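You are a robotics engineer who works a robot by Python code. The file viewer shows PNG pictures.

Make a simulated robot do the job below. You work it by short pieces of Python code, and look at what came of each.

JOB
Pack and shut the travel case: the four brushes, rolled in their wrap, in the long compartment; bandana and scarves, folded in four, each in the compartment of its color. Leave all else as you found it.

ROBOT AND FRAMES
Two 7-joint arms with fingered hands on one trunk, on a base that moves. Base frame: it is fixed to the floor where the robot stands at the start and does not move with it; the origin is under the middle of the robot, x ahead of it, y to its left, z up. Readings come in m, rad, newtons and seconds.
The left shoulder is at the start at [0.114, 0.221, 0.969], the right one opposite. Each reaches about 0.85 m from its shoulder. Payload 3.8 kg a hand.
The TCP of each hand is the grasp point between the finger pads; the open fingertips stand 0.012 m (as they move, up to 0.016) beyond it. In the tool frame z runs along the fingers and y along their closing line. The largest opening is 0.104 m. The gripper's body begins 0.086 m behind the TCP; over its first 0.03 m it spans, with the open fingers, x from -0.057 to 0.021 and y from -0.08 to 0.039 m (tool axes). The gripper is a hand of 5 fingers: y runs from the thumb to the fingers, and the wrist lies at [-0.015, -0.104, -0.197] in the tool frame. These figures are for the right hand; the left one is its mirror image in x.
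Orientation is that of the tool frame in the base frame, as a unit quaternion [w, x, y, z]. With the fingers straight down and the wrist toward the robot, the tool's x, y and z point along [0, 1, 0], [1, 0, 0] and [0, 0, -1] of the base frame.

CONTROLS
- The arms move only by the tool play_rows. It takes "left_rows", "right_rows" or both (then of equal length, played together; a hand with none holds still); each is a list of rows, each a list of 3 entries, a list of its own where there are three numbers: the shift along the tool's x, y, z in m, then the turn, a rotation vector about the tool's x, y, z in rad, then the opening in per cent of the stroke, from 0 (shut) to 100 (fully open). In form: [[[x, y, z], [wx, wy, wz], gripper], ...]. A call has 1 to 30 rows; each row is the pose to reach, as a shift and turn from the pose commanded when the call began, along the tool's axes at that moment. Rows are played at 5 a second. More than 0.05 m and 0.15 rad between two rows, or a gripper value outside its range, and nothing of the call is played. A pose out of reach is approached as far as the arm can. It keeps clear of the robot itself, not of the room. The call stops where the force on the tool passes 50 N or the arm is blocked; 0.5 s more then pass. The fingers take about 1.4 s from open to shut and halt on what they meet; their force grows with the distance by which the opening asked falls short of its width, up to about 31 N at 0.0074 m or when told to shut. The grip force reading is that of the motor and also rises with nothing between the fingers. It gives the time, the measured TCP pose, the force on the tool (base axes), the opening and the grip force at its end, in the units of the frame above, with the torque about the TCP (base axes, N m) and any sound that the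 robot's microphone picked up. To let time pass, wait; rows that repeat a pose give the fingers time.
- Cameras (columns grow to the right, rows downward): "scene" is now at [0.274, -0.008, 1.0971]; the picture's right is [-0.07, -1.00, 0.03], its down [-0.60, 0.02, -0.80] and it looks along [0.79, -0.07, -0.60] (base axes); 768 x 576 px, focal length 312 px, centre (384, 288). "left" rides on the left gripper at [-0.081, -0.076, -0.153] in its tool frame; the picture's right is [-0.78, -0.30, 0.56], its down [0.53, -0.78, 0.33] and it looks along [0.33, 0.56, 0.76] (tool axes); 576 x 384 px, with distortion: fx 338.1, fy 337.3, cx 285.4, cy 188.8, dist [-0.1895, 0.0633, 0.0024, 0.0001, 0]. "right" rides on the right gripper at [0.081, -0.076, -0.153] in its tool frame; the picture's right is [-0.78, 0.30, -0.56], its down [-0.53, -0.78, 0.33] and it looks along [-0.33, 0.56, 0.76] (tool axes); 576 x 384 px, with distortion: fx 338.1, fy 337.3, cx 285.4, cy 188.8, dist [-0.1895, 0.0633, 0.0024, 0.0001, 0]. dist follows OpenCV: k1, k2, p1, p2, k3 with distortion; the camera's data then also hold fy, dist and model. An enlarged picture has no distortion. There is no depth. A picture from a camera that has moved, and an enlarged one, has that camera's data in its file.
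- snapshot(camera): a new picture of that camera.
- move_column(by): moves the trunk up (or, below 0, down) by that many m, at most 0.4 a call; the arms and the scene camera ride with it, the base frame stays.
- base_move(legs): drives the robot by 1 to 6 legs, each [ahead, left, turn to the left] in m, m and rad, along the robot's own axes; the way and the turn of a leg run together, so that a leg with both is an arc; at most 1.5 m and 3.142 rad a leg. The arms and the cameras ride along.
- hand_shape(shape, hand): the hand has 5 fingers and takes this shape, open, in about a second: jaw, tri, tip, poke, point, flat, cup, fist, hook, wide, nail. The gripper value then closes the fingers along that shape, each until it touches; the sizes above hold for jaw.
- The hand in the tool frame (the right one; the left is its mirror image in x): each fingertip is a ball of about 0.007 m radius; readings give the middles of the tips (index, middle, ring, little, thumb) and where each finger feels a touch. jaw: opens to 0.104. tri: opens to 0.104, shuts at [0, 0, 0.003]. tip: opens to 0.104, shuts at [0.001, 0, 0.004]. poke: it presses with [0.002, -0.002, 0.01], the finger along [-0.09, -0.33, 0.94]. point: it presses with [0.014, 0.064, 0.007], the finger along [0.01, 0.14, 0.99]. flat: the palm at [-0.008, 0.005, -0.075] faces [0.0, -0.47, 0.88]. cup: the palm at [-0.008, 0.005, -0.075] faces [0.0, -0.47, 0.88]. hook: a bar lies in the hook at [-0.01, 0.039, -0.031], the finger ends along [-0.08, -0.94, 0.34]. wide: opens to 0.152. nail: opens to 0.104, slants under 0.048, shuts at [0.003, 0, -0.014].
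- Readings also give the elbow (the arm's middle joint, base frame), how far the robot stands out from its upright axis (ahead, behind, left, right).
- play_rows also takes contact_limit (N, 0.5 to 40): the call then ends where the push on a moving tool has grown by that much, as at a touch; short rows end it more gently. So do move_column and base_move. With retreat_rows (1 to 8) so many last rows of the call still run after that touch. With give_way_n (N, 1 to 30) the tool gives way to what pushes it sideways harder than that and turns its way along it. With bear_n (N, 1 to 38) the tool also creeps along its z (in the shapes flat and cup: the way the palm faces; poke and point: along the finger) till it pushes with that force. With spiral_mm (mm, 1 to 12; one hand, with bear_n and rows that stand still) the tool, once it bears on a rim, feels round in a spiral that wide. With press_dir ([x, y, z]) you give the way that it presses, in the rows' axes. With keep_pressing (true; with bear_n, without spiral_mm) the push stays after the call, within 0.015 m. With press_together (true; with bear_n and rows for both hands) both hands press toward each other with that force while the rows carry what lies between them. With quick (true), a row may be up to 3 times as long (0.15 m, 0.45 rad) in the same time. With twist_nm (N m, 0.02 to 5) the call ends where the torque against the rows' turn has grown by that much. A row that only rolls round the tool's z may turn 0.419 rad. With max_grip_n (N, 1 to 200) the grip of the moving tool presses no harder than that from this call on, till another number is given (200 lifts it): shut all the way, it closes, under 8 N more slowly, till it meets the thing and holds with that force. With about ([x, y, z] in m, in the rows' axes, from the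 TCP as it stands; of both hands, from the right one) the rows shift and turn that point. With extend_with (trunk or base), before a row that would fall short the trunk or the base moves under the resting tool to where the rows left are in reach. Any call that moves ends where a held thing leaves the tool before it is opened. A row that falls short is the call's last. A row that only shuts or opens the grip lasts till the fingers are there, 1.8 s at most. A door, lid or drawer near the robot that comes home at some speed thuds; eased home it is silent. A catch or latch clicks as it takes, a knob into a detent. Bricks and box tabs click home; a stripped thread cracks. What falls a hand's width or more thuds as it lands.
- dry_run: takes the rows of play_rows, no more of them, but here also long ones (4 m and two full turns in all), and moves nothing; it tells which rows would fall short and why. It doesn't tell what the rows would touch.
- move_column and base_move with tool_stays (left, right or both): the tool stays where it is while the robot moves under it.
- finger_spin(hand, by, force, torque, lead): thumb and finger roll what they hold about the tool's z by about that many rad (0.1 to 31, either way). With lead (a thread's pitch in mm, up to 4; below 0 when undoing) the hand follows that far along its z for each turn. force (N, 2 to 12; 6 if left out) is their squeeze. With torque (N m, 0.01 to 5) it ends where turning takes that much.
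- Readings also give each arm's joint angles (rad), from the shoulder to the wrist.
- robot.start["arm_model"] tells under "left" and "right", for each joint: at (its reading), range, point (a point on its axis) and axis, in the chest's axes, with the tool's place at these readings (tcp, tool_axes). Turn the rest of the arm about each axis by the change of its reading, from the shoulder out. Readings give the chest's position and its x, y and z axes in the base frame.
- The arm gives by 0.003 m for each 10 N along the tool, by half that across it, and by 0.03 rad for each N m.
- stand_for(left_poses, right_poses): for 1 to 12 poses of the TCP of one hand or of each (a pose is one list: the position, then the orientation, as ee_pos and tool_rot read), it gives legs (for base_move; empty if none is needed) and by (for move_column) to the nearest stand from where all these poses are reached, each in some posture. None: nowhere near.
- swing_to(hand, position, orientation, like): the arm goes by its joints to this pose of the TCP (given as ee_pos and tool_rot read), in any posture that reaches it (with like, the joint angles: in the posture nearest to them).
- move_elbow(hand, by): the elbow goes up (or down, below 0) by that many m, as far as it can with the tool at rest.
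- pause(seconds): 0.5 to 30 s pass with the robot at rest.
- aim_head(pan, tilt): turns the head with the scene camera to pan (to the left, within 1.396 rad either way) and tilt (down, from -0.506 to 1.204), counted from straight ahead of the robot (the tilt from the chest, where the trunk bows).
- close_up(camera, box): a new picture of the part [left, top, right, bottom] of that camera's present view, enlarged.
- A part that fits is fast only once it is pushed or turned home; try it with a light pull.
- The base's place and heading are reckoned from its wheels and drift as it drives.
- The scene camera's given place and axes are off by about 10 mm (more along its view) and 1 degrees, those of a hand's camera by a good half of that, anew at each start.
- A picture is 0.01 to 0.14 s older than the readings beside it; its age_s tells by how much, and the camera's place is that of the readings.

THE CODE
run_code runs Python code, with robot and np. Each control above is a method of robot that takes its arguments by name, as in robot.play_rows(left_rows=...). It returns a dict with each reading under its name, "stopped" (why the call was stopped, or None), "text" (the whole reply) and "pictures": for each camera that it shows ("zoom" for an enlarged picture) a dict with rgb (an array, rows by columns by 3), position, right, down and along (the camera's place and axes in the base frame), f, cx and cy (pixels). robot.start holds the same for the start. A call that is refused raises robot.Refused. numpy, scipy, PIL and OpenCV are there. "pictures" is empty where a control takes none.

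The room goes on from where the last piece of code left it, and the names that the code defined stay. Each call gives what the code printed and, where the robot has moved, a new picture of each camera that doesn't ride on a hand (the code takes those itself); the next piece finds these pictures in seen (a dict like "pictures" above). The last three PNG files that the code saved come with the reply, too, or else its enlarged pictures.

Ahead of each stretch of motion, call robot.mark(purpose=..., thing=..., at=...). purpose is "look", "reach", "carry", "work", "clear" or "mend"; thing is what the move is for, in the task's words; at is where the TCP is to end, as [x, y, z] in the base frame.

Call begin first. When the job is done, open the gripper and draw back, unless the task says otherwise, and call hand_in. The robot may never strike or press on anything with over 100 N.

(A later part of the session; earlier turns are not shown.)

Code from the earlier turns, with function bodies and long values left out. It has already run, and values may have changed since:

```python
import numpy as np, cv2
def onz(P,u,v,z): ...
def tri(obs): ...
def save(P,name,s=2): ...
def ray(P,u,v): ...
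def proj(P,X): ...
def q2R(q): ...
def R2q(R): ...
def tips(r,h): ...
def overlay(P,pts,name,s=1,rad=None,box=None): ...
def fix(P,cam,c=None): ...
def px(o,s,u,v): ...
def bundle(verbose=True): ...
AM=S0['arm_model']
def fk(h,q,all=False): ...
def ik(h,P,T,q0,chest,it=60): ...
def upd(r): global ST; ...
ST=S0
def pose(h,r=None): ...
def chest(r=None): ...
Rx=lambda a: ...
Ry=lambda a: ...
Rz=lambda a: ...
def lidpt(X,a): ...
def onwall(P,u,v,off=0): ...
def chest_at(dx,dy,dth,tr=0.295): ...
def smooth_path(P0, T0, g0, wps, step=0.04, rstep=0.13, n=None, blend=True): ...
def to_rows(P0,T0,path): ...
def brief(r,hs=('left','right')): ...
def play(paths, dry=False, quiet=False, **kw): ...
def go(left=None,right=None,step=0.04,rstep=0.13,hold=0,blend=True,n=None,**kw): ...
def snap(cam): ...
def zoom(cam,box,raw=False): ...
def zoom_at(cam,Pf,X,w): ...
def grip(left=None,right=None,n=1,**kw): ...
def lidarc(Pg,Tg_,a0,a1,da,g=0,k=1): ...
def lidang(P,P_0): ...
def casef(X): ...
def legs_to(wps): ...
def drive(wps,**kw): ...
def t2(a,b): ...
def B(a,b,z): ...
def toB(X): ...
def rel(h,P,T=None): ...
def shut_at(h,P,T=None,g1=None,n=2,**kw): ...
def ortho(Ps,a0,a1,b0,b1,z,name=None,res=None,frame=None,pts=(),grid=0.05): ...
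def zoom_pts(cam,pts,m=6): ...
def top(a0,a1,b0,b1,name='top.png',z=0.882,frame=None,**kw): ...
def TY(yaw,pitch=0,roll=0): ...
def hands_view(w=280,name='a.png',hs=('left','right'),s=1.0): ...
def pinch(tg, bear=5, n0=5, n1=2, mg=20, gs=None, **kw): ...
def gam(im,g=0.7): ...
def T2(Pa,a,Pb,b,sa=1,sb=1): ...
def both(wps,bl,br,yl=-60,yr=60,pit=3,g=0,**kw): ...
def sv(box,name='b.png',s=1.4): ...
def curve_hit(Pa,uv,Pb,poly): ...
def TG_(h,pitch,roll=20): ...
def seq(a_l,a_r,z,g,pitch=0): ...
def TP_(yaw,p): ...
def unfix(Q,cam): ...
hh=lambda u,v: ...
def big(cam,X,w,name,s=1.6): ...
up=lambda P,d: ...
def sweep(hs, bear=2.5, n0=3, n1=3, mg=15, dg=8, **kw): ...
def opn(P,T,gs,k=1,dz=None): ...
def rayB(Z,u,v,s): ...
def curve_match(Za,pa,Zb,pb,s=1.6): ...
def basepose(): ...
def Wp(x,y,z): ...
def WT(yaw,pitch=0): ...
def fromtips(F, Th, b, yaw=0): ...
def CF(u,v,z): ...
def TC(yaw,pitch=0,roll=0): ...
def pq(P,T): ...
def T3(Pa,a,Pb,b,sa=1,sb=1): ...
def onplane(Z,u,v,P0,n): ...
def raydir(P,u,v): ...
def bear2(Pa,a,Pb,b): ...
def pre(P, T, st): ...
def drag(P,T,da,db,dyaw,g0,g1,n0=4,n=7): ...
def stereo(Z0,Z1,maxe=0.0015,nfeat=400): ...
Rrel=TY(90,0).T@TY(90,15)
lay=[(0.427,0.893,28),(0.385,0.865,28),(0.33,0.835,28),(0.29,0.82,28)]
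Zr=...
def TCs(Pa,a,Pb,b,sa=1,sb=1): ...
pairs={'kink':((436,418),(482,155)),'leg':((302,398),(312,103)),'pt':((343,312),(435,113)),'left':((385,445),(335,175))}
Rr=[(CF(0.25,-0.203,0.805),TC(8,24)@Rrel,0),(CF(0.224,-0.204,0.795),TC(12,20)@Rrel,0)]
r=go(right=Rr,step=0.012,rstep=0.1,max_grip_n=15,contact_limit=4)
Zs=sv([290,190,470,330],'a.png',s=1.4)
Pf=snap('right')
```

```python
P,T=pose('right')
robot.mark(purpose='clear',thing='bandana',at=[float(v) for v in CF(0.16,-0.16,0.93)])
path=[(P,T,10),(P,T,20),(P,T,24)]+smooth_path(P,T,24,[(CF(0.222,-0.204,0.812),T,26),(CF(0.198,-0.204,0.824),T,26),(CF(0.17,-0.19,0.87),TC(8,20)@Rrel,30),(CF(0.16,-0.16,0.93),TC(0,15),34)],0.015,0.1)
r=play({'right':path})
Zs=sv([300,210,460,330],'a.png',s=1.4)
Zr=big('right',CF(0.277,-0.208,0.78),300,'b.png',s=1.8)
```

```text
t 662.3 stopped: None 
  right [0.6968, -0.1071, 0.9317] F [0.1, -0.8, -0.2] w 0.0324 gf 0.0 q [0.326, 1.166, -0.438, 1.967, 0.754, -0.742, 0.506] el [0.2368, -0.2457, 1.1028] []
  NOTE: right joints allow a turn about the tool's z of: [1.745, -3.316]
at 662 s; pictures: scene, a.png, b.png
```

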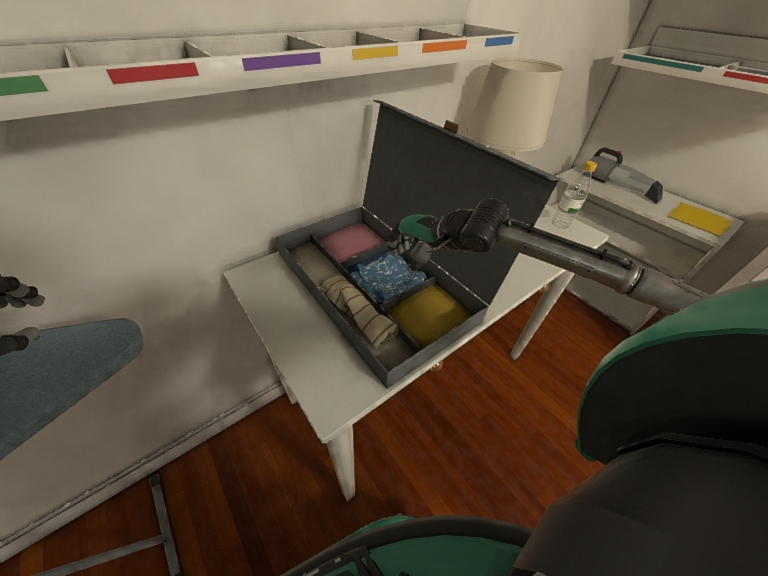

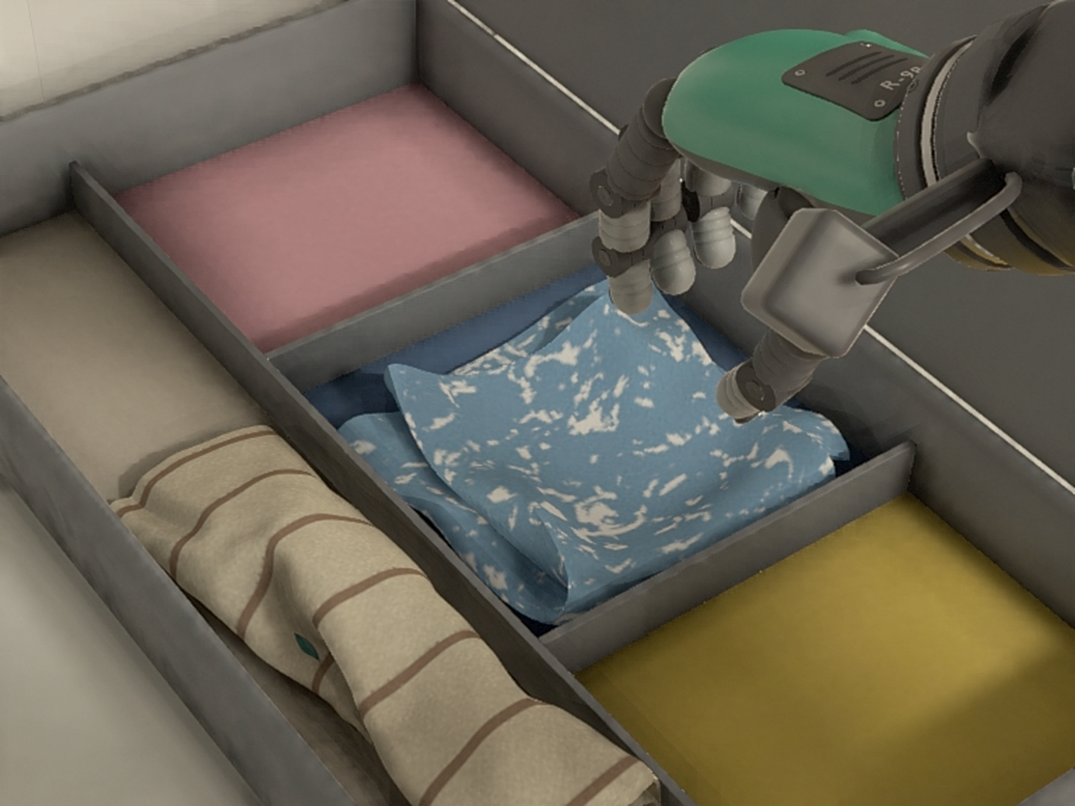

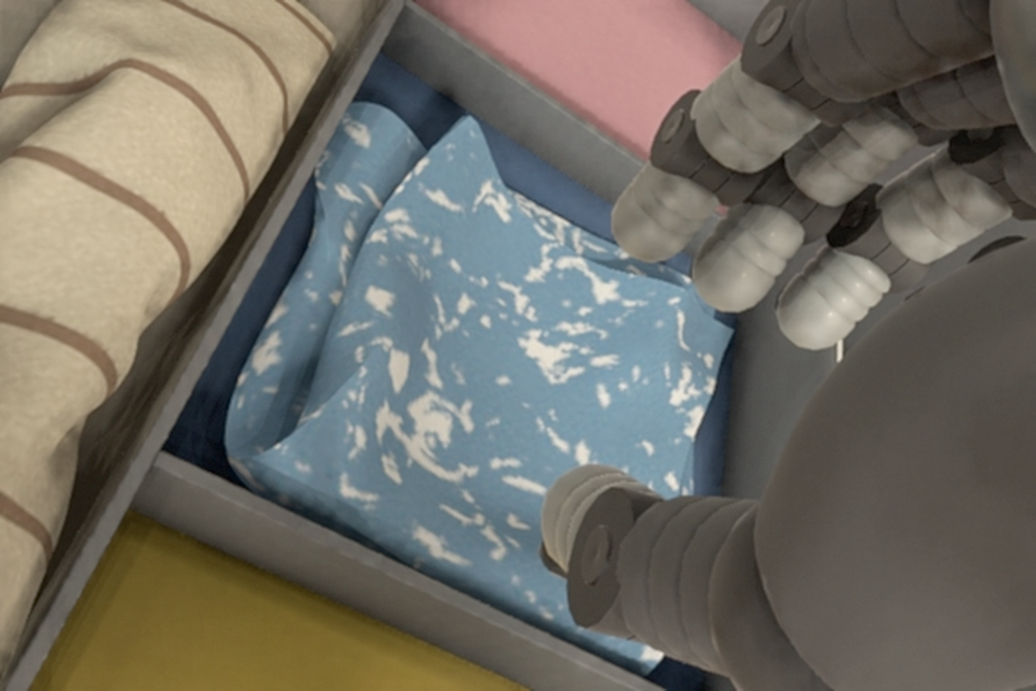

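```python
pairs={'near-left peak':((568,590),(256,457)),'far-left peak':((388,364),(470,114)),'mid':((590,420),(555,355)),'swirl':((597,512),(432,420)),'lowleft':((342,428),(352,105))}
for k,(a,b) in pairs.items(): print(k,TCs(Zs,a,Zr,b,1.4,1.8))
ortho(Zr,0.16,0.40,-0.32,-0.09,0.775,'top.png',frame=CF)
```

```text
near-left peak (array([ 0.189, -0.137,  0.796]), [array([4.5, 2.8]), array([ 0.3, -6.3])])
far-left peak (array([ 0.344, -0.159,  0.784]), [array([0.1, 0.6]), array([ 0.4, -0.4])])
mid (array([ 0.307, -0.239,  0.737]), [array([1.2, 1.7]), array([ 0.7, -1.8])])
swirl (array([ 0.237, -0.188,  0.768]), [array([2.1, 1.6]), array([ 0.3, -2.7])])
lowleft (array([ 0.318, -0.121,  0.785]), [array([1.5, 4.4]), array([ 2.7, -3.4])])
at 662 s; pictures: top.png
```

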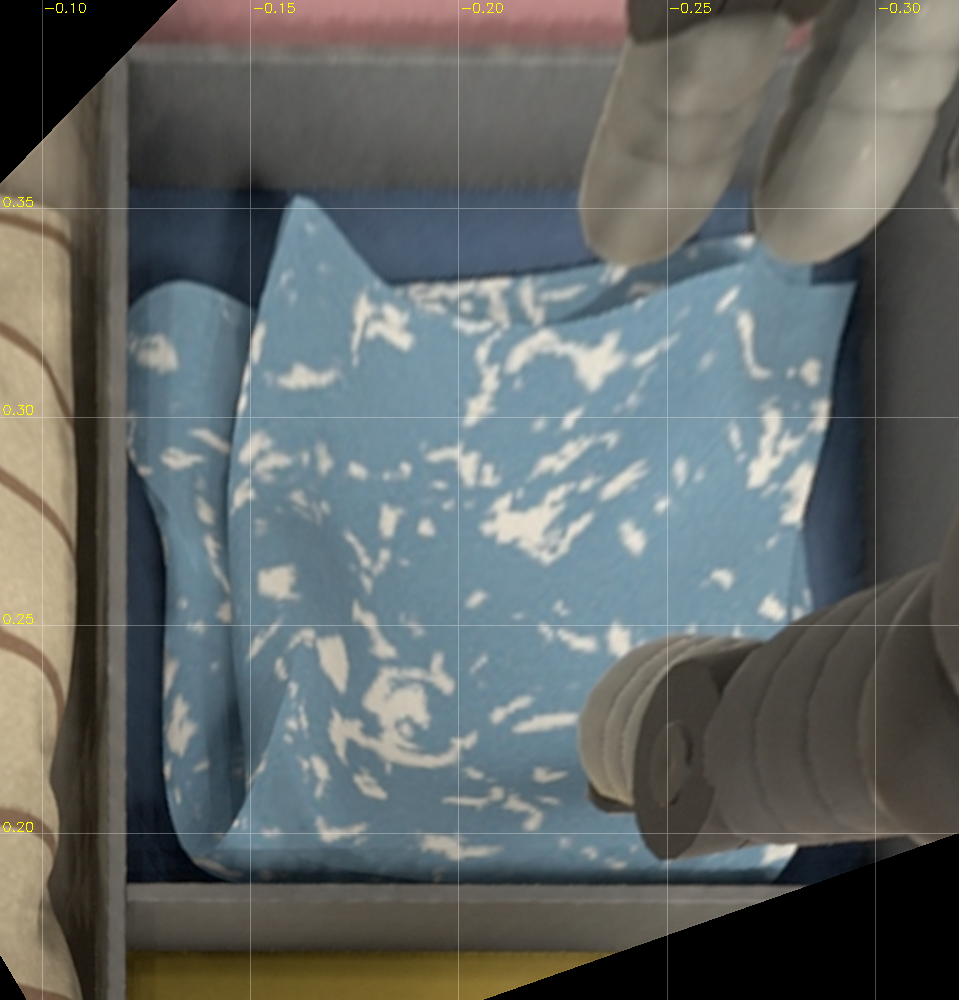

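```python
q0r=np.array([0.9,0.3,-0.6,1.2,0.5,-1.0,0.0]);q0l=np.array([0.54,0.8,-0.84,2.1,0.38,-1.2,0.78])
for st in [(0.284,0.78,20.5),(0.29,0.83,25),(0.29,0.82,32),(0.3,0.82,38)]:
    print(st)
    for h,P,T in [('right',B(0.11,0.64,0.893),TY(5,6)),('right',B(0.11,0.64,0.893),TY(25,6)),('right',B(0.24,0.645,0.893),TY(20,10)),('right',B(0.24,0.25,0.9),TY(0,0)),('right',B(0.22,0.25,1.15),TY(0,30)),('right',B(0.08,0.25,1.0),TY(0,30)),('right',B(0.14,0.38,0.97),TY(98,-22)),('left',B(0.24,0.5,0.9),TY(0,0)),('left',B(0.22,0.5,1.15),TY(0,30)),('left',B(0.08,0.5,1.0),TY(0,30)),('left',B(0.105,0.37,1.015),TY(0,66))]:
        q,e,el=ik(h,P,T,q0r if h=='right' else q0l,chest_at(*st));print('  ',h,np.round(toB(P),2),np.round(q,2),round(e,3),np.round(el,2))
```

```text
(0.284, 0.78, 20.5)
   right [0.11 0.64 0.89] [ 1.23 -0.38 -1.42  0.69  0.3  -1.36  1.59] 0.203 [0.58 0.8  1.14]
   right [0.11 0.64 0.89] [ 1.36 -0.38 -1.79  0.69  0.72 -1.07  1.36] 0.172 [0.57 0.79 1.12]
   right [0.24 0.65 0.89] [ 1.38 -0.38 -1.71  0.48  0.6  -0.85  1.32] 0.168 [0.57 0.8  1.13]
   right [0.24 0.25 0.9 ] [ 0.75  0.08 -0.64  1.43 -0.04 -1.51  0.85] 0.0 [0.58 0.65 1.01]
   right [0.22 0.25 1.15] [ 0.94  0.09 -0.71  1.87 -0.31 -1.75  0.79] 0.0 [0.62 0.66 1.05]
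   right [0.08 0.25 1.  ] [ 0.39  0.12 -0.97  2.16 -0.77 -1.72  0.95] 0.0 [0.49 0.61 0.95]
   right [0.14 0.38 0.97] [ 1.24 -0.13 -0.67  0.61  1.33 -1.52 -0.81] 0.0 [0.63 0.73 1.13]
   left [0.24 0.5  0.9 ] [ 1.01  0.5  -0.83  1.18  0.8  -1.04  0.18] 0.0 [0.4  1.19 1.08]
   left [0.22 0.5  1.15] [ 1.01  0.77 -0.59  1.78  0.74 -1.02  0.41] 0.0 [0.35 1.25 1.11]
   left [0.08 0.5  1.  ] [ 0.28  1.32 -0.48  2.25  0.33 -0.6   1.  ] 0.0 [0.18 1.27 1.14]
   left [0.11 0.37 1.02] [-0.03  0.61 -0.5   2.18 -1.28 -0.44  1.66] 0.0 [0.18 1.14 0.97]
(0.29, 0.83, 25)
   right [0.11 0.64 0.89] [ 1.21 -0.38 -1.36  0.74  0.25 -1.37  1.54] 0.099 [0.58 0.87 1.14]
   right [0.11 0.64 0.89] [ 1.24 -0.38 -1.43  0.67  0.39 -1.16  1.23] 0.078 [0.58 0.87 1.15]
   right [0.24 0.65 0.89] [ 1.29 -0.38 -1.37  0.46  0.33 -0.91  1.18] 0.09 [0.58 0.87 1.15]
   right [0.24 0.25 0.9 ] [ 0.6   0.29 -0.54  1.69  0.02 -1.58  0.85] 0.0 [0.59 0.65 0.99]
   right [0.22 0.25 1.15] [ 0.84  0.29 -0.6   2.11 -0.25 -1.83  0.76] 0.0 [0.64 0.67 1.03]
   right [0.08 0.25 1.  ] [ 0.25  0.31 -0.88  2.38 -0.77 -1.75  0.95] 0.0 [0.5  0.61 0.94]
   right [0.14 0.38 0.97] [ 1.02  0.17 -0.62  1.12  1.36 -1.6  -0.62] 0.0 [0.65 0.72 1.07]
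   left [0.24 0.5  0.9 ] [ 1.01  0.36 -0.88  1.21  0.71 -1.08  0.27] 0.0 [0.41 1.22 1.07]
   left [0.22 0.5  1.15] [ 1.05  0.6  -0.67  1.81  0.62 -1.1   0.47] 0.0 [0.36 1.27 1.1 ]
   left [0.08 0.5  1.  ] [ 0.43  1.07 -0.63  2.29  0.29 -0.79  0.87] 0.0 [0.19 1.3  1.08]
   left [0.11 0.37 1.02] [ 0.08  0.52 -0.72  2.15 -1.26 -0.52  1.54] 0.0 [0.19 1.17 0.96]
(0.29, 0.82, 32)
   right [0.11 0.64 0.89] [ 1.24 -0.38 -1.35  0.66  0.28 -1.35  1.54] 0.06 [0.57 0.9  1.15]
   right [0.11 0.64 0.89] [ 1.26 -0.38 -1.38  0.61  0.38 -1.14  1.23] 0.036 [0.57 0.9  1.15]
   right [0.24 0.65 0.89] [ 1.33 -0.38 -1.42  0.33  0.42 -0.88  1.18] 0.064 [0.57 0.9  1.15]
   right [0.24 0.25 0.9 ] [ 0.52  0.38 -0.46  1.79  0.03 -1.62  0.89] 0.0 [0.61 0.64 0.98]
   right [0.22 0.25 1.15] [ 0.8   0.39 -0.53  2.18 -0.25 -1.89  0.77] 0.0 [0.66 0.67 1.03]
   right [0.08 0.25 1.  ] [ 0.22  0.36 -0.83  2.43 -0.81 -1.81  0.98] 0.0 [0.53 0.61 0.95]
   right [0.14 0.38 0.97] [ 0.94  0.3  -0.55  1.26  1.37 -1.59 -0.55] 0.0 [0.67 0.71 1.06]
   left [0.24 0.5  0.9 ] [ 1.1   0.17 -0.92  0.99  0.74 -1.03  0.15] 0.0 [0.4  1.18 1.09]
   left [0.22 0.5  1.15] [ 1.11  0.44 -0.73  1.67  0.64 -1.05  0.39] 0.0 [0.35 1.24 1.1 ]
   left [0.08 0.5  1.  ] [ 0.57  0.9  -0.73  2.18  0.39 -0.78  0.68] 0.0 [0.18 1.27 1.06]
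   left [0.11 0.37 1.02] [ 0.09  0.37 -0.7   2.07 -1.2  -0.33  1.42] 0.0 [0.18 1.11 0.94]
(0.3, 0.82, 38)
   right [0.11 0.64 0.89] [ 1.29 -0.38 -1.43  0.55  0.4  -1.36  1.58] 0.032 [0.57 0.93 1.15]
   right [0.11 0.64 0.89] [ 1.25 -0.38 -1.31  0.55  0.33 -1.18  1.22] 0.0 [0.57 0.92 1.13]
   right [0.24 0.65 0.89] [ 1.22 -0.3  -0.72  0.35 -0.22 -1.03  1.06] 0.11 [0.59 0.92 1.17]
   right [0.24 0.25 0.9 ] [ 0.4   0.49 -0.36  1.92  0.05 -1.66  0.95] 0.0 [0.63 0.63 0.98]
   right [0.22 0.25 1.15] [ 0.73  0.49 -0.45  2.29 -0.25 -1.97  0.78] 0.0 [0.68 0.68 1.03]
   right [0.08 0.25 1.  ] [ 0.14  0.4  -0.8   2.49 -0.87 -1.87  1.  ] 0.002 [0.55 0.61 0.95]
   right [0.14 0.38 0.97] [ 0.82  0.44 -0.48  1.44  1.39 -1.58 -0.47] 0.0 [0.69 0.7  1.04]
   left [0.24 0.5  0.9 ] [ 1.14  0.04 -0.95  0.88  0.76 -1.    0.09] 0.0 [0.4  1.17 1.09]
   left [0.22 0.5  1.15] [ 1.15  0.33 -0.78  1.6   0.66 -1.02  0.34] 0.0 [0.35 1.23 1.11]
   left [0.08 0.5  1.  ] [ 0.65  0.79 -0.81  2.12  0.44 -0.78  0.58] 0.0 [0.18 1.25 1.05]
   left [0.11 0.37 1.02] [ 0.1   0.29 -0.73  2.04 -1.12 -0.24  1.3 ] 0.0 [0.17 1.08 0.94]
at 662 s; pictures: none, as the robot has not moved
```

```python
STB=(0.284,0.78,20.5)
robot.mark(purpose='reach',thing='yellow scarf',at=[float(v) for v in B(0.125,0.63,0.893)])
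Pr,Tr=pre(B(0.12,0.17,1.03),TY(0,25),STB);Pl,Tl=pre(B(0.08,0.47,1.03),TY(-40,15),STB)
r=go(right=[(Pr,Tr,50)],left=[(Pl,Tl,45)],dry=True)
if 'every row' in r['text']:
    r=go(right=[(Pr,Tr,50)],left=[(Pl,Tl,45)])
    r=drive([(0.17,0.55,8),STB])
    r=upd(robot.aim_head(pan=0.25,tilt=0.72))
    S=snap('scene');save(S,'s.png',1.5)
```

```text
every row is in reach
left fingertips at the last pose, as now bent (base frame): [[0.724, 0.37, 1.028], [0.739, 0.378, 1.031], [0.752, 0.385, 1.038], [0.764, 0.392, 1.053], [0.713, 0.405, 1.023]]
right fingertips at the last pose, as now bent (base frame): [[0.668, 0.092, 1.036], [0.662, 0.076, 1.036], [0.656, 0.06, 1.04], [0.647, 0.048, 1.052], [0.625, 0.103, 1.017]]
t 664.4 stopped: None 
  left [0.7212, 0.3879, 1.0301] F [-0.6, 0.7, 0.3] w 0.0458 gf 0.0 q [-0.771, 1.976, 0.684, 1.993, 1.969, -0.438, -0.513] el [0.3951, 0.7091, 1.2898] []
  right [0.6455, 0.0932, 1.0302] F [-0.4, -0.3, -0.7] w 0.0506 gf 0.0 q [0.604, 0.482, -0.85, 2.335, -0.269, -1.829, 1.04] el [0.3499, -0.1074, 0.9971] []
  NOTE: left joints allow a turn about the tool's z of: [2.443, 0.0] | right joints allow a turn about the tool's z of: [0.873, -4.712]
base [0.2801, 0.7848, 0.376] None t 668.9
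at 670 s; pictures: scene, s.png
```

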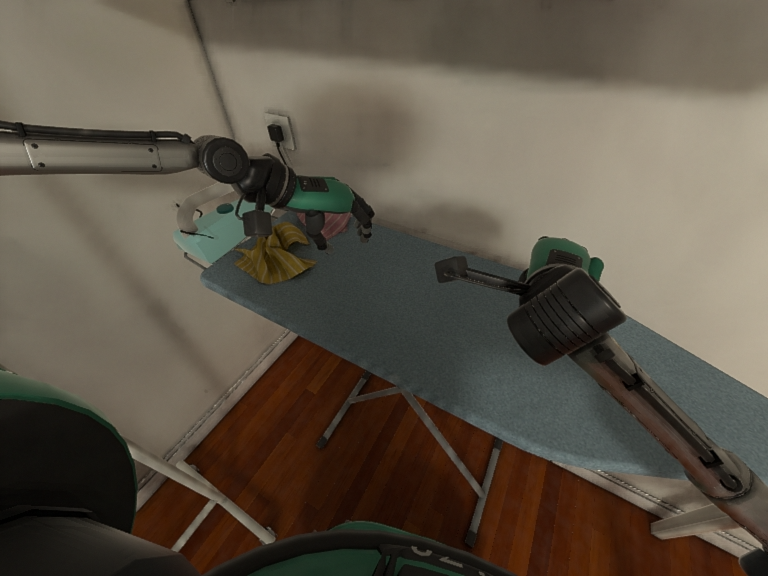

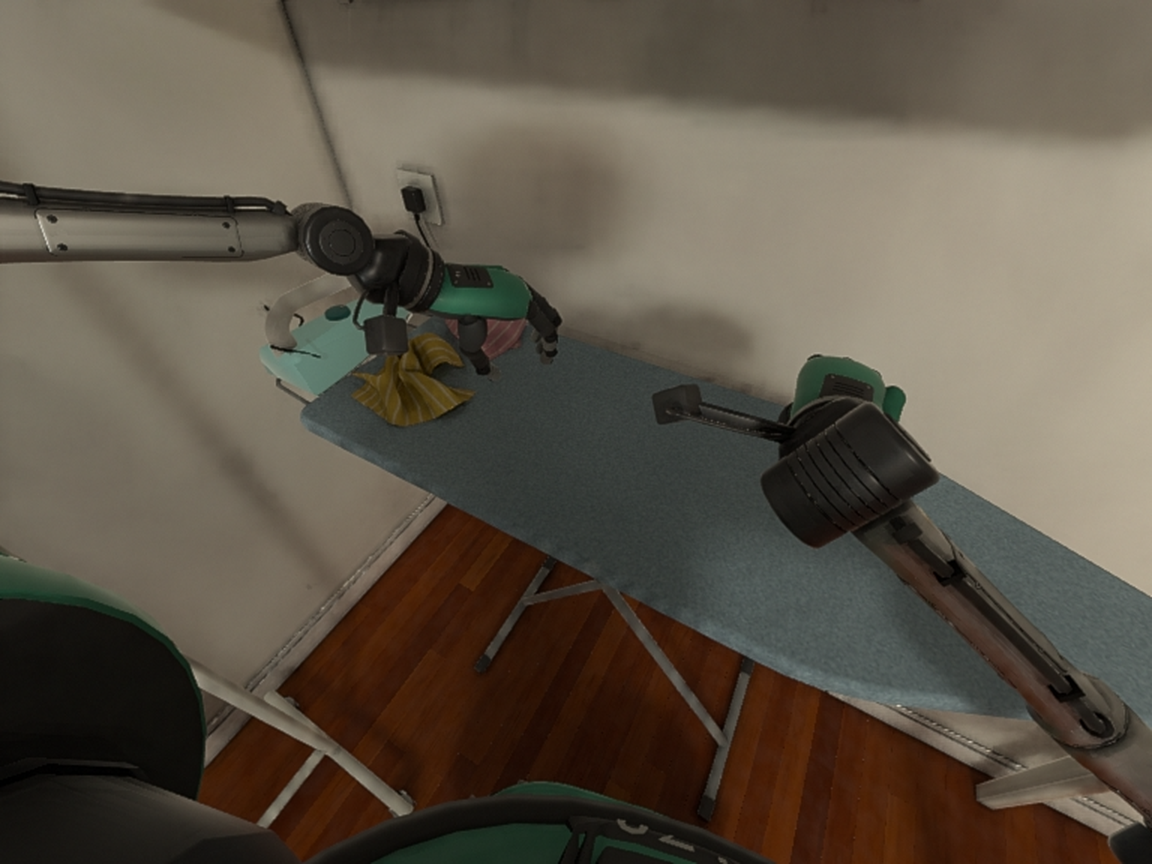

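```python
brief(ST)
Zs=sv([225,195,345,295],'a.png',s=1.4)
top(-0.06,0.34,0.5,0.9,name='top.png')
Zr=big('right',B(0.12,0.72,0.9),130,'b.png',s=1.6)
```

```text
t 670.3 stopped: None 
  left [0.6713, 1.1553, 1.0299] F [0.0, 0.8, 0.0] w 0.0463 gf 0.1 q [-0.77, 1.974, 0.682, 1.997, 1.965, -0.438, -0.51] el [0.2342, 1.2885, 1.2915] []
  right [0.7414, 0.8591, 1.0301] F [-0.1, 0.3, 0.0] w 0.0506 gf 0.0 q [0.604, 0.482, -0.85, 2.335, -0.267, -1.827, 1.04] el [0.5709, 0.5412, 1.0001] []
at 670 s; pictures: a.png, top.png, b.png
```

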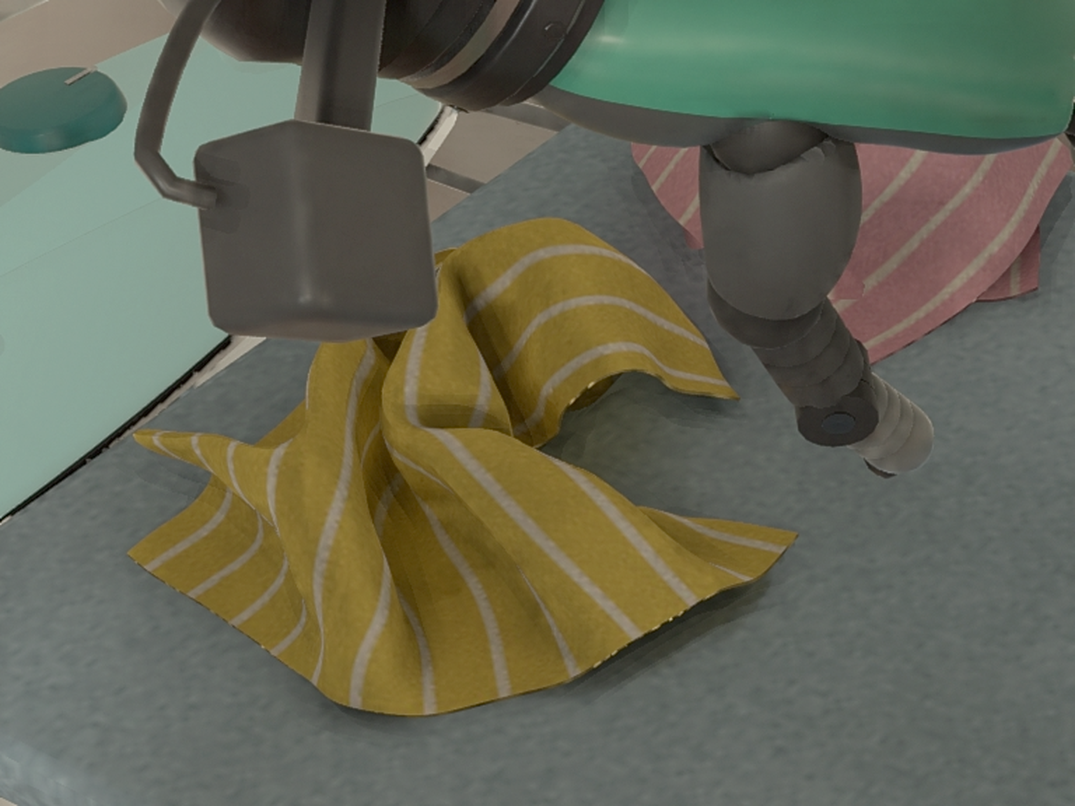

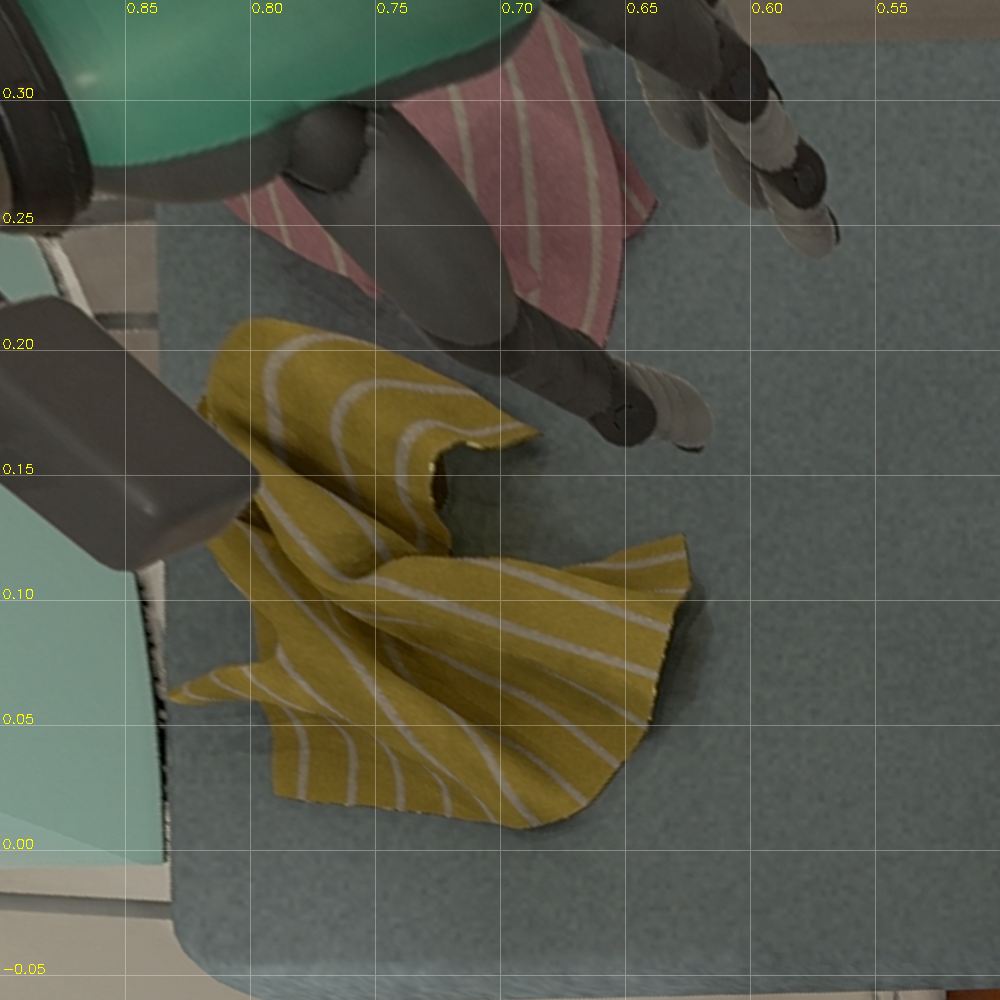

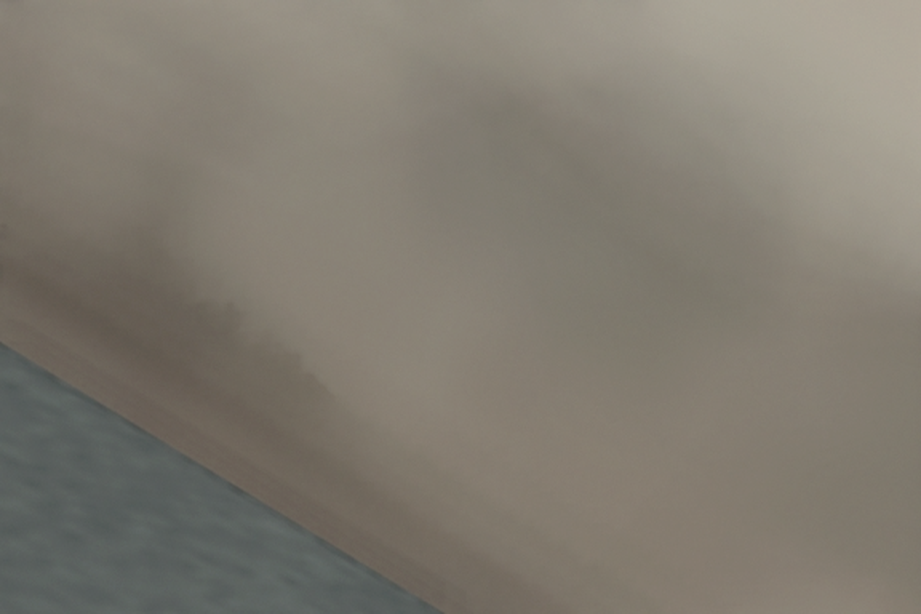

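```python
L=[(B(0.095,0.58,0.99),TY(-75,8),36),(B(0.104,0.622,0.935),TY(-95,0),32)]
q=np.array(ST['left_joint angles'])
for P,T,g in L:
    q,e,el=ik('left',P,T,q,chest_at(0.2801,0.7848,21.5));print(np.round(q,2),e,el)
r=go(left=L,dry=True)
```

```text
[-1.13  2.26  0.84  1.22  2.69 -1.11 -1.74] 2.9011862077284643e-05 [0.3331 1.2701 1.2755]
[-1.13  2.48  0.57  1.03  2.84 -1.31 -2.1 ] 0.05220343284936042 [0.382  1.2433 1.2837]
left hand would fall short: row 7, 8, 9 (row 7: joint 1, 5 at its end (1 is at the shoulder); short by 0.013 m and 0.07 rad; the last pose is in reach with the trunk moved by -0.05 m; with extend_with the robot looks for a place from which the rows are in reach)
left fingertips at the last pose, as now bent (base frame): [[0.686, 1.265, 0.931], [0.703, 1.265, 0.931], [0.72, 1.265, 0.935], [0.735, 1.263, 0.947], [0.692, 1.327, 0.932]]
at 670 s; pictures: scene
```

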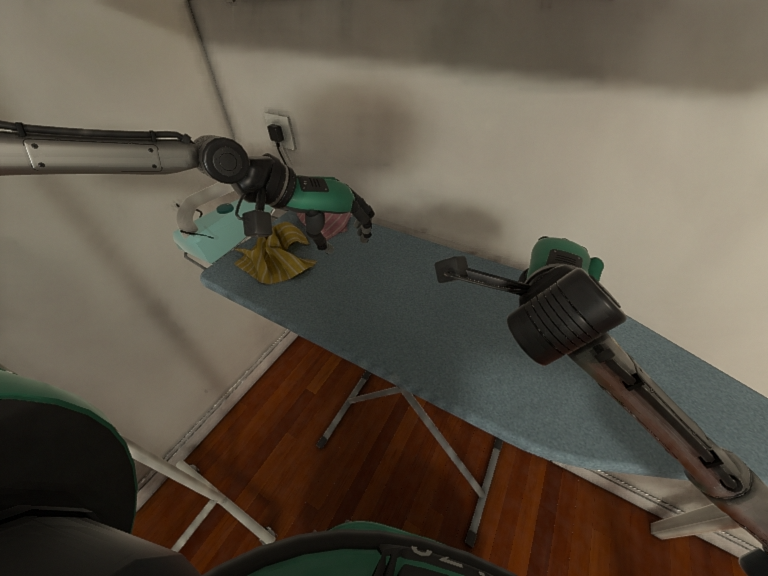

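```python
ch=chest_at(0.2801,0.7848,21.5)
for P,T in [(B(0.104,0.622,0.96),TY(-95,0)),(B(0.104,0.622,0.893),TY(-95,0))]:
    q,e,el=ik('left',P,T,np.array([0.8,0.7,-0.8,1.5,0.0,-1.2,-0.5]),ch);print(np.round(q,2),e,el)
print(AM['left']['range'])
qq=ik('left',B(0.104,0.622,0.96),TY(-95,0),np.array([0.8,0.7,-0.8,1.5,0.0,-1.2,-0.5]),ch)[0]
q0=np.array(ST['left_joint angles'])
for t in np.linspace(0,1,8):
    p,tt,pts,axs=fk('left',q0+(qq-q0)*t,True);print(np.round(toB(ch[1]@p+ch[0]),3),np.round(ch[1]@pts[3]+ch[0],2))
```

```text
[ 1.45  0.41 -0.82  0.23  1.42 -1.89 -2.1 ] 0.0030007765297853104 [0.4559 1.1844 1.1953]
[ 1.29  0.45 -0.77  0.35  1.41 -1.81 -2.09] 0.01485350459681065 [0.4608 1.1742 1.1755]
[[-1.15192, 2.96706], [-0.40143, 2.56563], [-2.56563, 2.56563], [0.03491, 2.51327], [-2.86234, 2.86234], [-2.00713, 2.00713], [-3.00197, 3.00197]]
[0.073 0.482 1.031] [0.24 1.29 1.29]
[0.053 0.689 1.065] [0.17 1.29 1.26]
[-0.017  0.823  1.042] [0.15 1.28 1.21]
[-0.061  0.864  0.966] [0.16 1.28 1.15]
[-0.047  0.828  0.888] [0.21 1.27 1.1 ]
[0.007 0.752 0.854] [0.29 1.26 1.09]
[0.065 0.675 0.881] [0.38 1.23 1.12]
[0.102 0.621 0.96 ] [0.45 1.19 1.19]
at 670 s; pictures: none, as the robot has not moved
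```

```python
r=upd(robot.move_elbow(hand='left',by=-0.2));brief(r,['left'])
for y,p in [(-85,10),(-75,12),(-65,12)]:
    L=[(B(0.095,0.58,0.99),TY(y+12,12),36),(B(0.104,0.625,0.935),TY(y,p),32),(B(0.104,0.625,0.89),TY(y,p),32)]
    print(y,p);r=go(left=L,dry=True)
    q=np.array(ST['left_joint angles'])
    for P,T,g in L:
        q,e,el=ik('left',P,T,q,ch);print(np.round(q,2),e,el)
```

```text
t 671.5 stopped: None 
  left [0.6714, 1.1556, 1.03] F [-0.7, -0.1, -0.1] w 0.0463 gf 0.0 q [-1.115, 1.873, 1.093, 1.997, 1.784, -0.574, -0.422] el [0.2249, 1.2962, 1.2485] []
  NOTE: left hand out of reach, approached as far as the arm can: row 1
-85 10
left hand would fall short: row 7, 8, 9 (row 7: joint 1, 5 at its end (1 is at the shoulder); short by 0.023 m and 0.07 rad; another posture of the arm reaches the last pose; with extend_with the robot looks for a place from which the rows are in reach)
left fingertips at the last pose, as now bent (base frame): [[0.692, 1.267, 0.885], [0.708, 1.27, 0.888], [0.724, 1.272, 0.895], [0.737, 1.273, 0.91], [0.687, 1.329, 0.886]]
[-1.13  2.18  0.88  1.31  2.65 -1.03 -1.73] 7.888510998563139e-05 [0.3134 1.2781 1.2704]
[-1.13  2.34  0.63  1.13  2.84 -1.12 -2.07] 0.03136962173599889 [0.3504 1.2625 1.2762]
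[-1.13  2.33  0.58  1.22  2.84 -0.99 -2.1 ] 0.05152575380141464 [0.3458 1.2651 1.2739]
-75 12
left hand would fall short: row 6, 7, 8 (row 6: joint 1, 5 at its end (1 is at the shoulder); short by 0.016 m and 0.052 rad; another posture of the arm reaches the last pose; with extend_with the robot looks for a place from which the rows are in reach)
left fingertips at the last pose, as now bent (base frame): [[0.697, 1.267, 0.886], [0.713, 1.273, 0.89], [0.728, 1.279, 0.897], [0.74, 1.282, 0.912], [0.682, 1.327, 0.885]]
[-1.13  2.11  0.91  1.41  2.58 -0.9  -1.55] 0.00021800762953542508 [0.293  1.2845 1.2648]
[-1.13  2.27  0.67  1.2   2.84 -1.   -1.96] 0.02422831025553847 [0.3319 1.2714 1.2715]
[-1.13  2.25  0.61  1.28  2.84 -0.87 -1.99] 0.04556261580906223 [0.328  1.2733 1.2692]
-65 12
left hand would fall short: row 5, 6, 7 (row 5: joint 1, 5 at its end (1 is at the shoulder); short by 0.004 m and 0.017 rad; another posture of the arm reaches the last pose; with extend_with the robot looks for a place from which the rows are in reach)
left fingertips at the last pose, as now bent (base frame): [[0.703, 1.268, 0.888], [0.717, 1.277, 0.891], [0.73, 1.285, 0.898], [0.742, 1.291, 0.913], [0.677, 1.325, 0.884]]
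[-1.13  2.04  0.94  1.5   2.49 -0.78 -1.35] 9.37197944472906e-06 [0.2746 1.2889 1.2595]
[-1.13  2.22  0.68  1.25  2.84 -0.89 -1.84] 0.018204418870342905 [0.3193 1.2766 1.268 ]
[-1.13  2.21  0.62  1.33  2.84 -0.77 -1.86] 0.04049320396910695 [0.3162 1.278  1.2659]
at 671 s; pictures: scene
```

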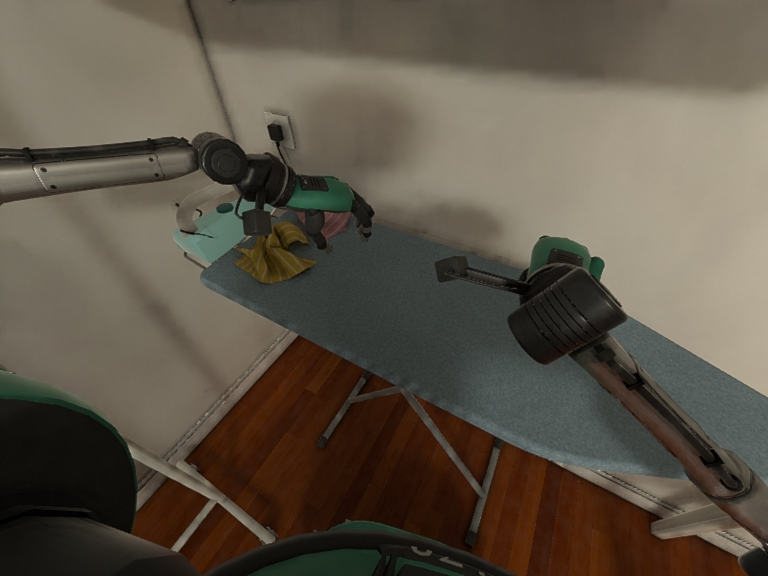

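```python
q0=np.array(ST['left_joint angles'])
for P,T in [(B(0.09,0.56,1.02),TY(-65,12)),(B(0.08,0.52,1.04),TY(-55,15))]:
  for seed in [(1.2,1.0,-1.1,1.5,1.3,-0.8,-1.0),(0.9,1.1,-0.8,1.5,1.6,-0.9,-1.0),(1.5,1.2,-1.5,1.5,1.8,-0.7,-1.0)]:
    qq,e,el=ik('left',P,T,np.array(seed),ch);print(np.round(qq,2),round(e,4),el)
    pts_=[]
    for t in np.linspace(0,1,7):
        p,tt,pts,axs=fk('left',q0+(qq-q0)*t,True);pts_.append((np.round(toB(ch[1]@p+ch[0]),2).tolist(),np.round(ch[1]@pts[3]+ch[0],2).tolist()))
    print('   ',[p[0] for p in pts_]);print('   ',[p[1] for p in pts_])
    for y,p in [(-85,10),(-75,12)]:
        q,e,el=ik('left',B(0.104,0.625,0.89),TY(y,p),qq,ch);print('      ->',np.round(q,2),round(e,4),el)
```

```text
[ 1.2   1.07 -1.01  1.48  1.94 -1.23 -1.21] 0.0 [0.2803 1.2853 1.1659]
    [[0.07, 0.48, 1.03], [0.05, 0.6, 1.04], [0.02, 0.66, 1.04], [0.0, 0.68, 1.02], [0.02, 0.66, 1.0], [0.05, 0.61, 1.0], [0.09, 0.56, 1.02]]
    [[0.23, 1.29, 1.25], [0.18, 1.29, 1.25], [0.15, 1.29, 1.23], [0.15, 1.28, 1.19], [0.17, 1.28, 1.16], [0.22, 1.29, 1.15], [0.28, 1.29, 1.17]]
      -> [ 1.21  0.72 -1.1   0.74  1.91 -1.49 -1.94] 0.0002 [0.3686 1.2441 1.1339]
      -> [ 1.13  0.84 -1.06  0.92  1.96 -1.33 -1.78] 0.0 [0.3352 1.2584 1.1274]
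[ 1.05  1.01 -0.79  1.48  1.82 -1.32 -1.18] 0.0 [0.2852 1.2785 1.1416]
    [[0.07, 0.48, 1.03], [0.05, 0.6, 1.04], [0.01, 0.67, 1.04], [-0.0, 0.69, 1.02], [0.01, 0.67, 1.0], [0.05, 0.62, 1.0], [0.09, 0.56, 1.02]]
    [[0.23, 1.29, 1.25], [0.18, 1.29, 1.25], [0.15, 1.28, 1.22], [0.14, 1.28, 1.18], [0.17, 1.28, 1.15], [0.22, 1.28, 1.13], [0.29, 1.28, 1.14]]
      -> [ 1.14  0.69 -0.9   0.74  1.76 -1.54 -1.92] 0.0002 [0.3698 1.2386 1.1215]
      -> [ 1.04  0.79 -0.85  0.92  1.81 -1.4  -1.76] 0.0 [0.3365 1.2512 1.1108]
[ 1.52  1.12 -1.44  1.48  2.13 -1.11 -1.28] 0.0 [0.2771 1.2907 1.2051]
    [[0.07, 0.48, 1.03], [0.05, 0.59, 1.04], [0.02, 0.66, 1.03], [0.01, 0.67, 1.01], [0.03, 0.63, 0.99], [0.06, 0.59, 1.0], [0.09, 0.56, 1.02]]
    [[0.23, 1.29, 1.25], [0.18, 1.29, 1.26], [0.15, 1.29, 1.23], [0.15, 1.28, 1.2], [0.18, 1.29, 1.17], [0.23, 1.29, 1.17], [0.28, 1.29, 1.21]]
      -> [ 1.36  0.76 -1.48  0.74  2.2  -1.4  -1.99] 0.0002 [0.3704 1.2505 1.1586]
      -> [ 1.32  0.88 -1.46  0.92  2.24 -1.23 -1.84] 0.0 [0.3381 1.2664 1.1582]
[ 1.15  1.19 -0.98  1.76  1.86 -1.02 -0.91] 0.0001 [0.2467 1.2907 1.1725]
    [[0.07, 0.48, 1.03], [0.05, 0.57, 1.04], [0.03, 0.62, 1.04], [0.02, 0.64, 1.03], [0.03, 0.62, 1.03], [0.05, 0.57, 1.03], [0.08, 0.52, 1.04]]
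    [[0.23, 1.29, 1.25], [0.19, 1.29, 1.26], [0.16, 1.29, 1.24], [0.15, 1.28, 1.21], [0.16, 1.29, 1.18], [0.2, 1.29, 1.16], [0.25, 1.29, 1.17]]
      -> [ 1.2   0.72 -1.08  0.74  1.9  -1.49 -1.94] 0.0003 [0.3685 1.2439 1.133 ]
      -> [ 1.12  0.83 -1.05  0.92  1.95 -1.34 -1.78] 0.0 [0.3352 1.258  1.1263]
[ 0.97  1.13 -0.75  1.76  1.77 -1.1  -0.88] 0.0 [0.251  1.2851 1.1478]
    [[0.07, 0.48, 1.03], [0.05, 0.57, 1.04], [0.03, 0.63, 1.05], [0.01, 0.64, 1.04], [0.02, 0.62, 1.03], [0.05, 0.58, 1.03], [0.08, 0.52, 1.04]]
    [[0.23, 1.29, 1.25], [0.19, 1.29, 1.25], [0.16, 1.29, 1.23], [0.15, 1.28, 1.2], [0.16, 1.28, 1.17], [0.2, 1.28, 1.15], [0.25, 1.29, 1.15]]
      -> [ 1.14  0.69 -0.9   0.74  1.75 -1.55 -1.92] 0.0003 [0.3697 1.2385 1.1212]
      -> [ 1.03  0.79 -0.85  0.92  1.8  -1.4  -1.76] 0.0 [0.3366 1.251  1.1105]
[ 1.54  1.24 -1.45  1.76  2.01 -0.9  -0.96] 0.0 [0.2438 1.2947 1.2111]
    [[0.07, 0.48, 1.03], [0.05, 0.57, 1.04], [0.03, 0.62, 1.04], [0.02, 0.63, 1.03], [0.04, 0.6, 1.02], [0.06, 0.55, 1.03], [0.08, 0.52, 1.04]]
    [[0.23, 1.29, 1.25], [0.19, 1.29, 1.26], [0.16, 1.29, 1.24], [0.15, 1.28, 1.22], [0.17, 1.29, 1.19], [0.2, 1.29, 1.19], [0.24, 1.29, 1.21]]
      -> [ 1.36  0.76 -1.49  0.74  2.21 -1.4  -1.99] 0.0 [0.3708 1.2504 1.159 ]
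      -> [ 1.33  0.88 -1.47  0.92  2.25 -1.23 -1.84] 0.0 [0.3382 1.2665 1.1587]
at 671 s; pictures: none, as the robot has not moved
```

```python
v=pq(B(0.08,0.52,1.04),TY(-55,15))
r=upd(robot.swing_to(hand='left',position=v[:3],orientation=v[3:],like=[1.15,1.19,-0.98,1.76,1.86,-1.02,-0.91]));brief(r,['left'])
L=[(B(0.098,0.60,0.975),TY(-75,10),34),(B(0.102,0.622,0.93),TY(-82,8),32)]
r=go(left=L,dry=True)
if 'every row' in r['text']:
    r=go(left=L)
    Zl=big('left',B(0.11,0.635,0.89),300,'a.png',s=1.8)
    Zs=sv([255,205,365,295],'b.png',s=1.4)
```

```text
t 676.0 stopped: None 
  left [0.6778, 1.1902, 1.0413] F [-0.2, -0.2, -0.3] w 0.0463 gf 0.1 q [1.114, 1.161, -0.93, 1.756, 1.829, -1.045, -0.892] el [0.2503, 1.2908, 1.1651] []
every row is in reach
left fingertips at the last pose, as now bent (base frame): [[0.692, 1.264, 0.925], [0.708, 1.268, 0.927], [0.724, 1.272, 0.933], [0.737, 1.273, 0.947], [0.684, 1.326, 0.925]]
t 678.2 stopped: None 
  left [0.6915, 1.2956, 0.9285] F [0.8, 0.2, -0.4] w 0.0352 gf 0.1 q [1.213, 0.754, -0.99, 0.843, 1.834, -1.545, -1.775] el [0.3611, 1.2544, 1.1346] []
  NOTE: left joints allow a turn about the tool's z of: [0.524, -4.538]
at 678 s; pictures: scene, a.png, b.png
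```

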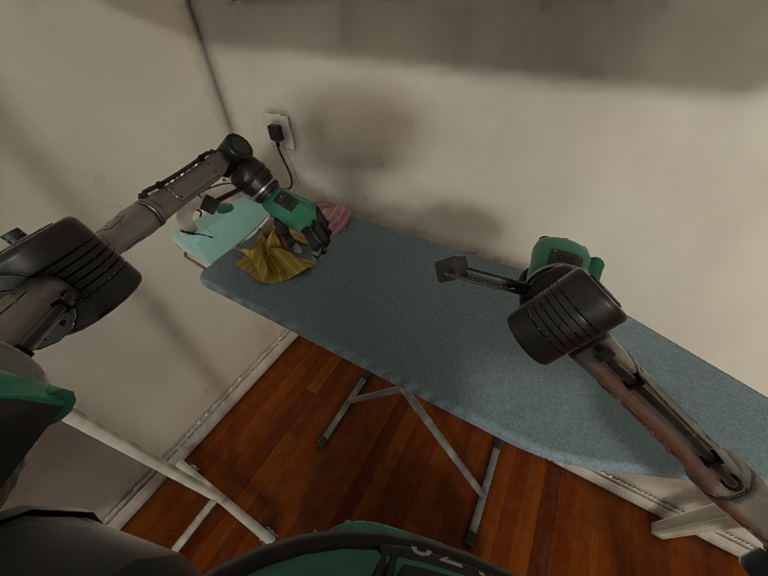

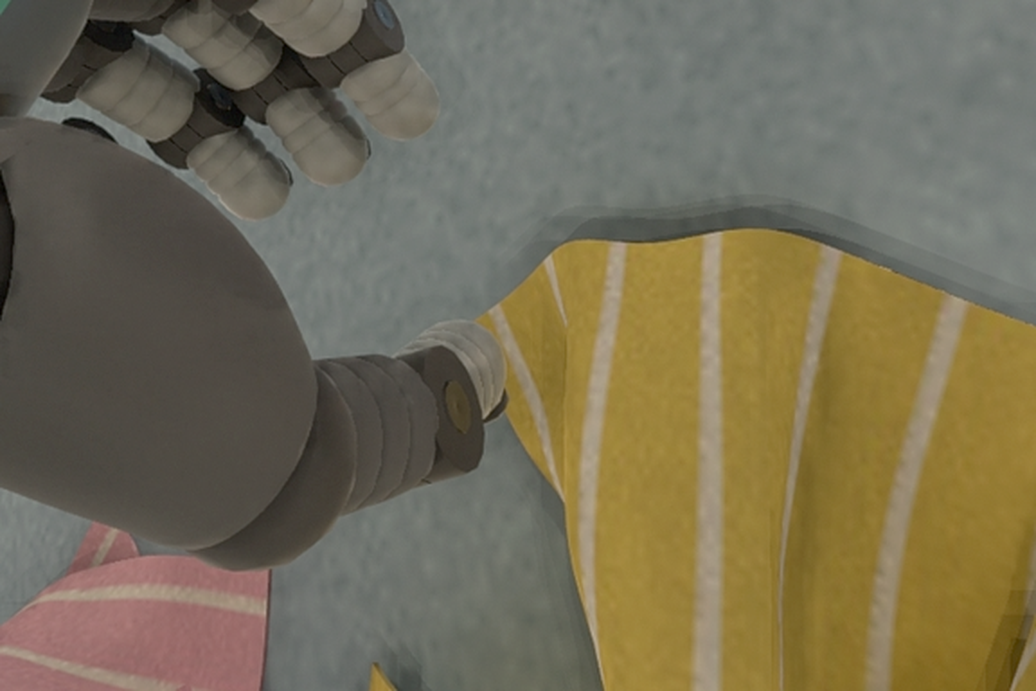

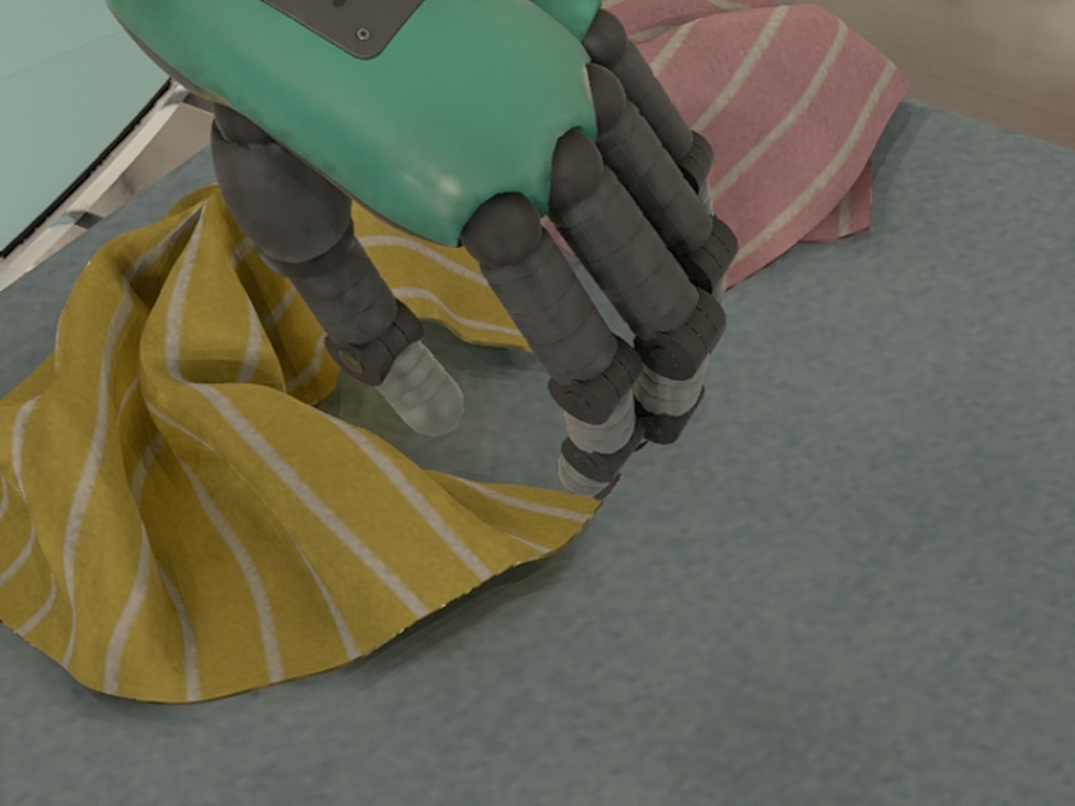

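```python
for k,(a,b) in {'s1':((587,520),(494,307)),'s2':((549,553),(548,259)),'s3':((487,578),(618,242)),'s4':((426,613),(712,232)),'s5':((357,657),(833,248)),'s6':((279,681),(958,298)),'side':((440,473),(563,497))}.items(): print(k,T2(Zs,a,Zl,b,1.4,1.8),np.round(toB(onz(Zl,b[0]/1.8,b[1]/1.8,0.884)),3))
```

```text
s1 (array([0.1192, 0.6266, 0.88  ]), [array([-0.6,  1.1]), array([-1.2,  0.2])]) [0.116 0.628 0.884]
s2 (array([0.1009, 0.623 , 0.8841]), [array([-1. ,  1.6]), array([-1.8,  0.2])]) [0.1   0.623 0.884]
s3 (array([0.0824, 0.6267, 0.8883]), [array([-1.3,  1.9]), array([-2.4,  0.2])]) [0.084 0.626 0.884]
s4 (array([0.0646, 0.6313, 0.8882]), [array([-2.5,  2.9]), array([-4.3,  0.3])]) [0.065 0.631 0.884]
s5 (array([0.0473, 0.6399, 0.8834]), [array([-3.2,  3. ]), array([-5.3,  0.1])]) [0.046 0.641 0.884]
s6 (array([0.0328, 0.6529, 0.8812]), [array([-3.7,  2.8]), array([-6.2, -0.2])]) [0.031 0.654 0.884]
side (array([0.1087, 0.6658, 0.8868]), [array([-0.9,  1.6]), array([-2. ,  0.2])]) [0.11  0.666 0.884]
at 678 s; pictures: none, as the robot has not moved
```

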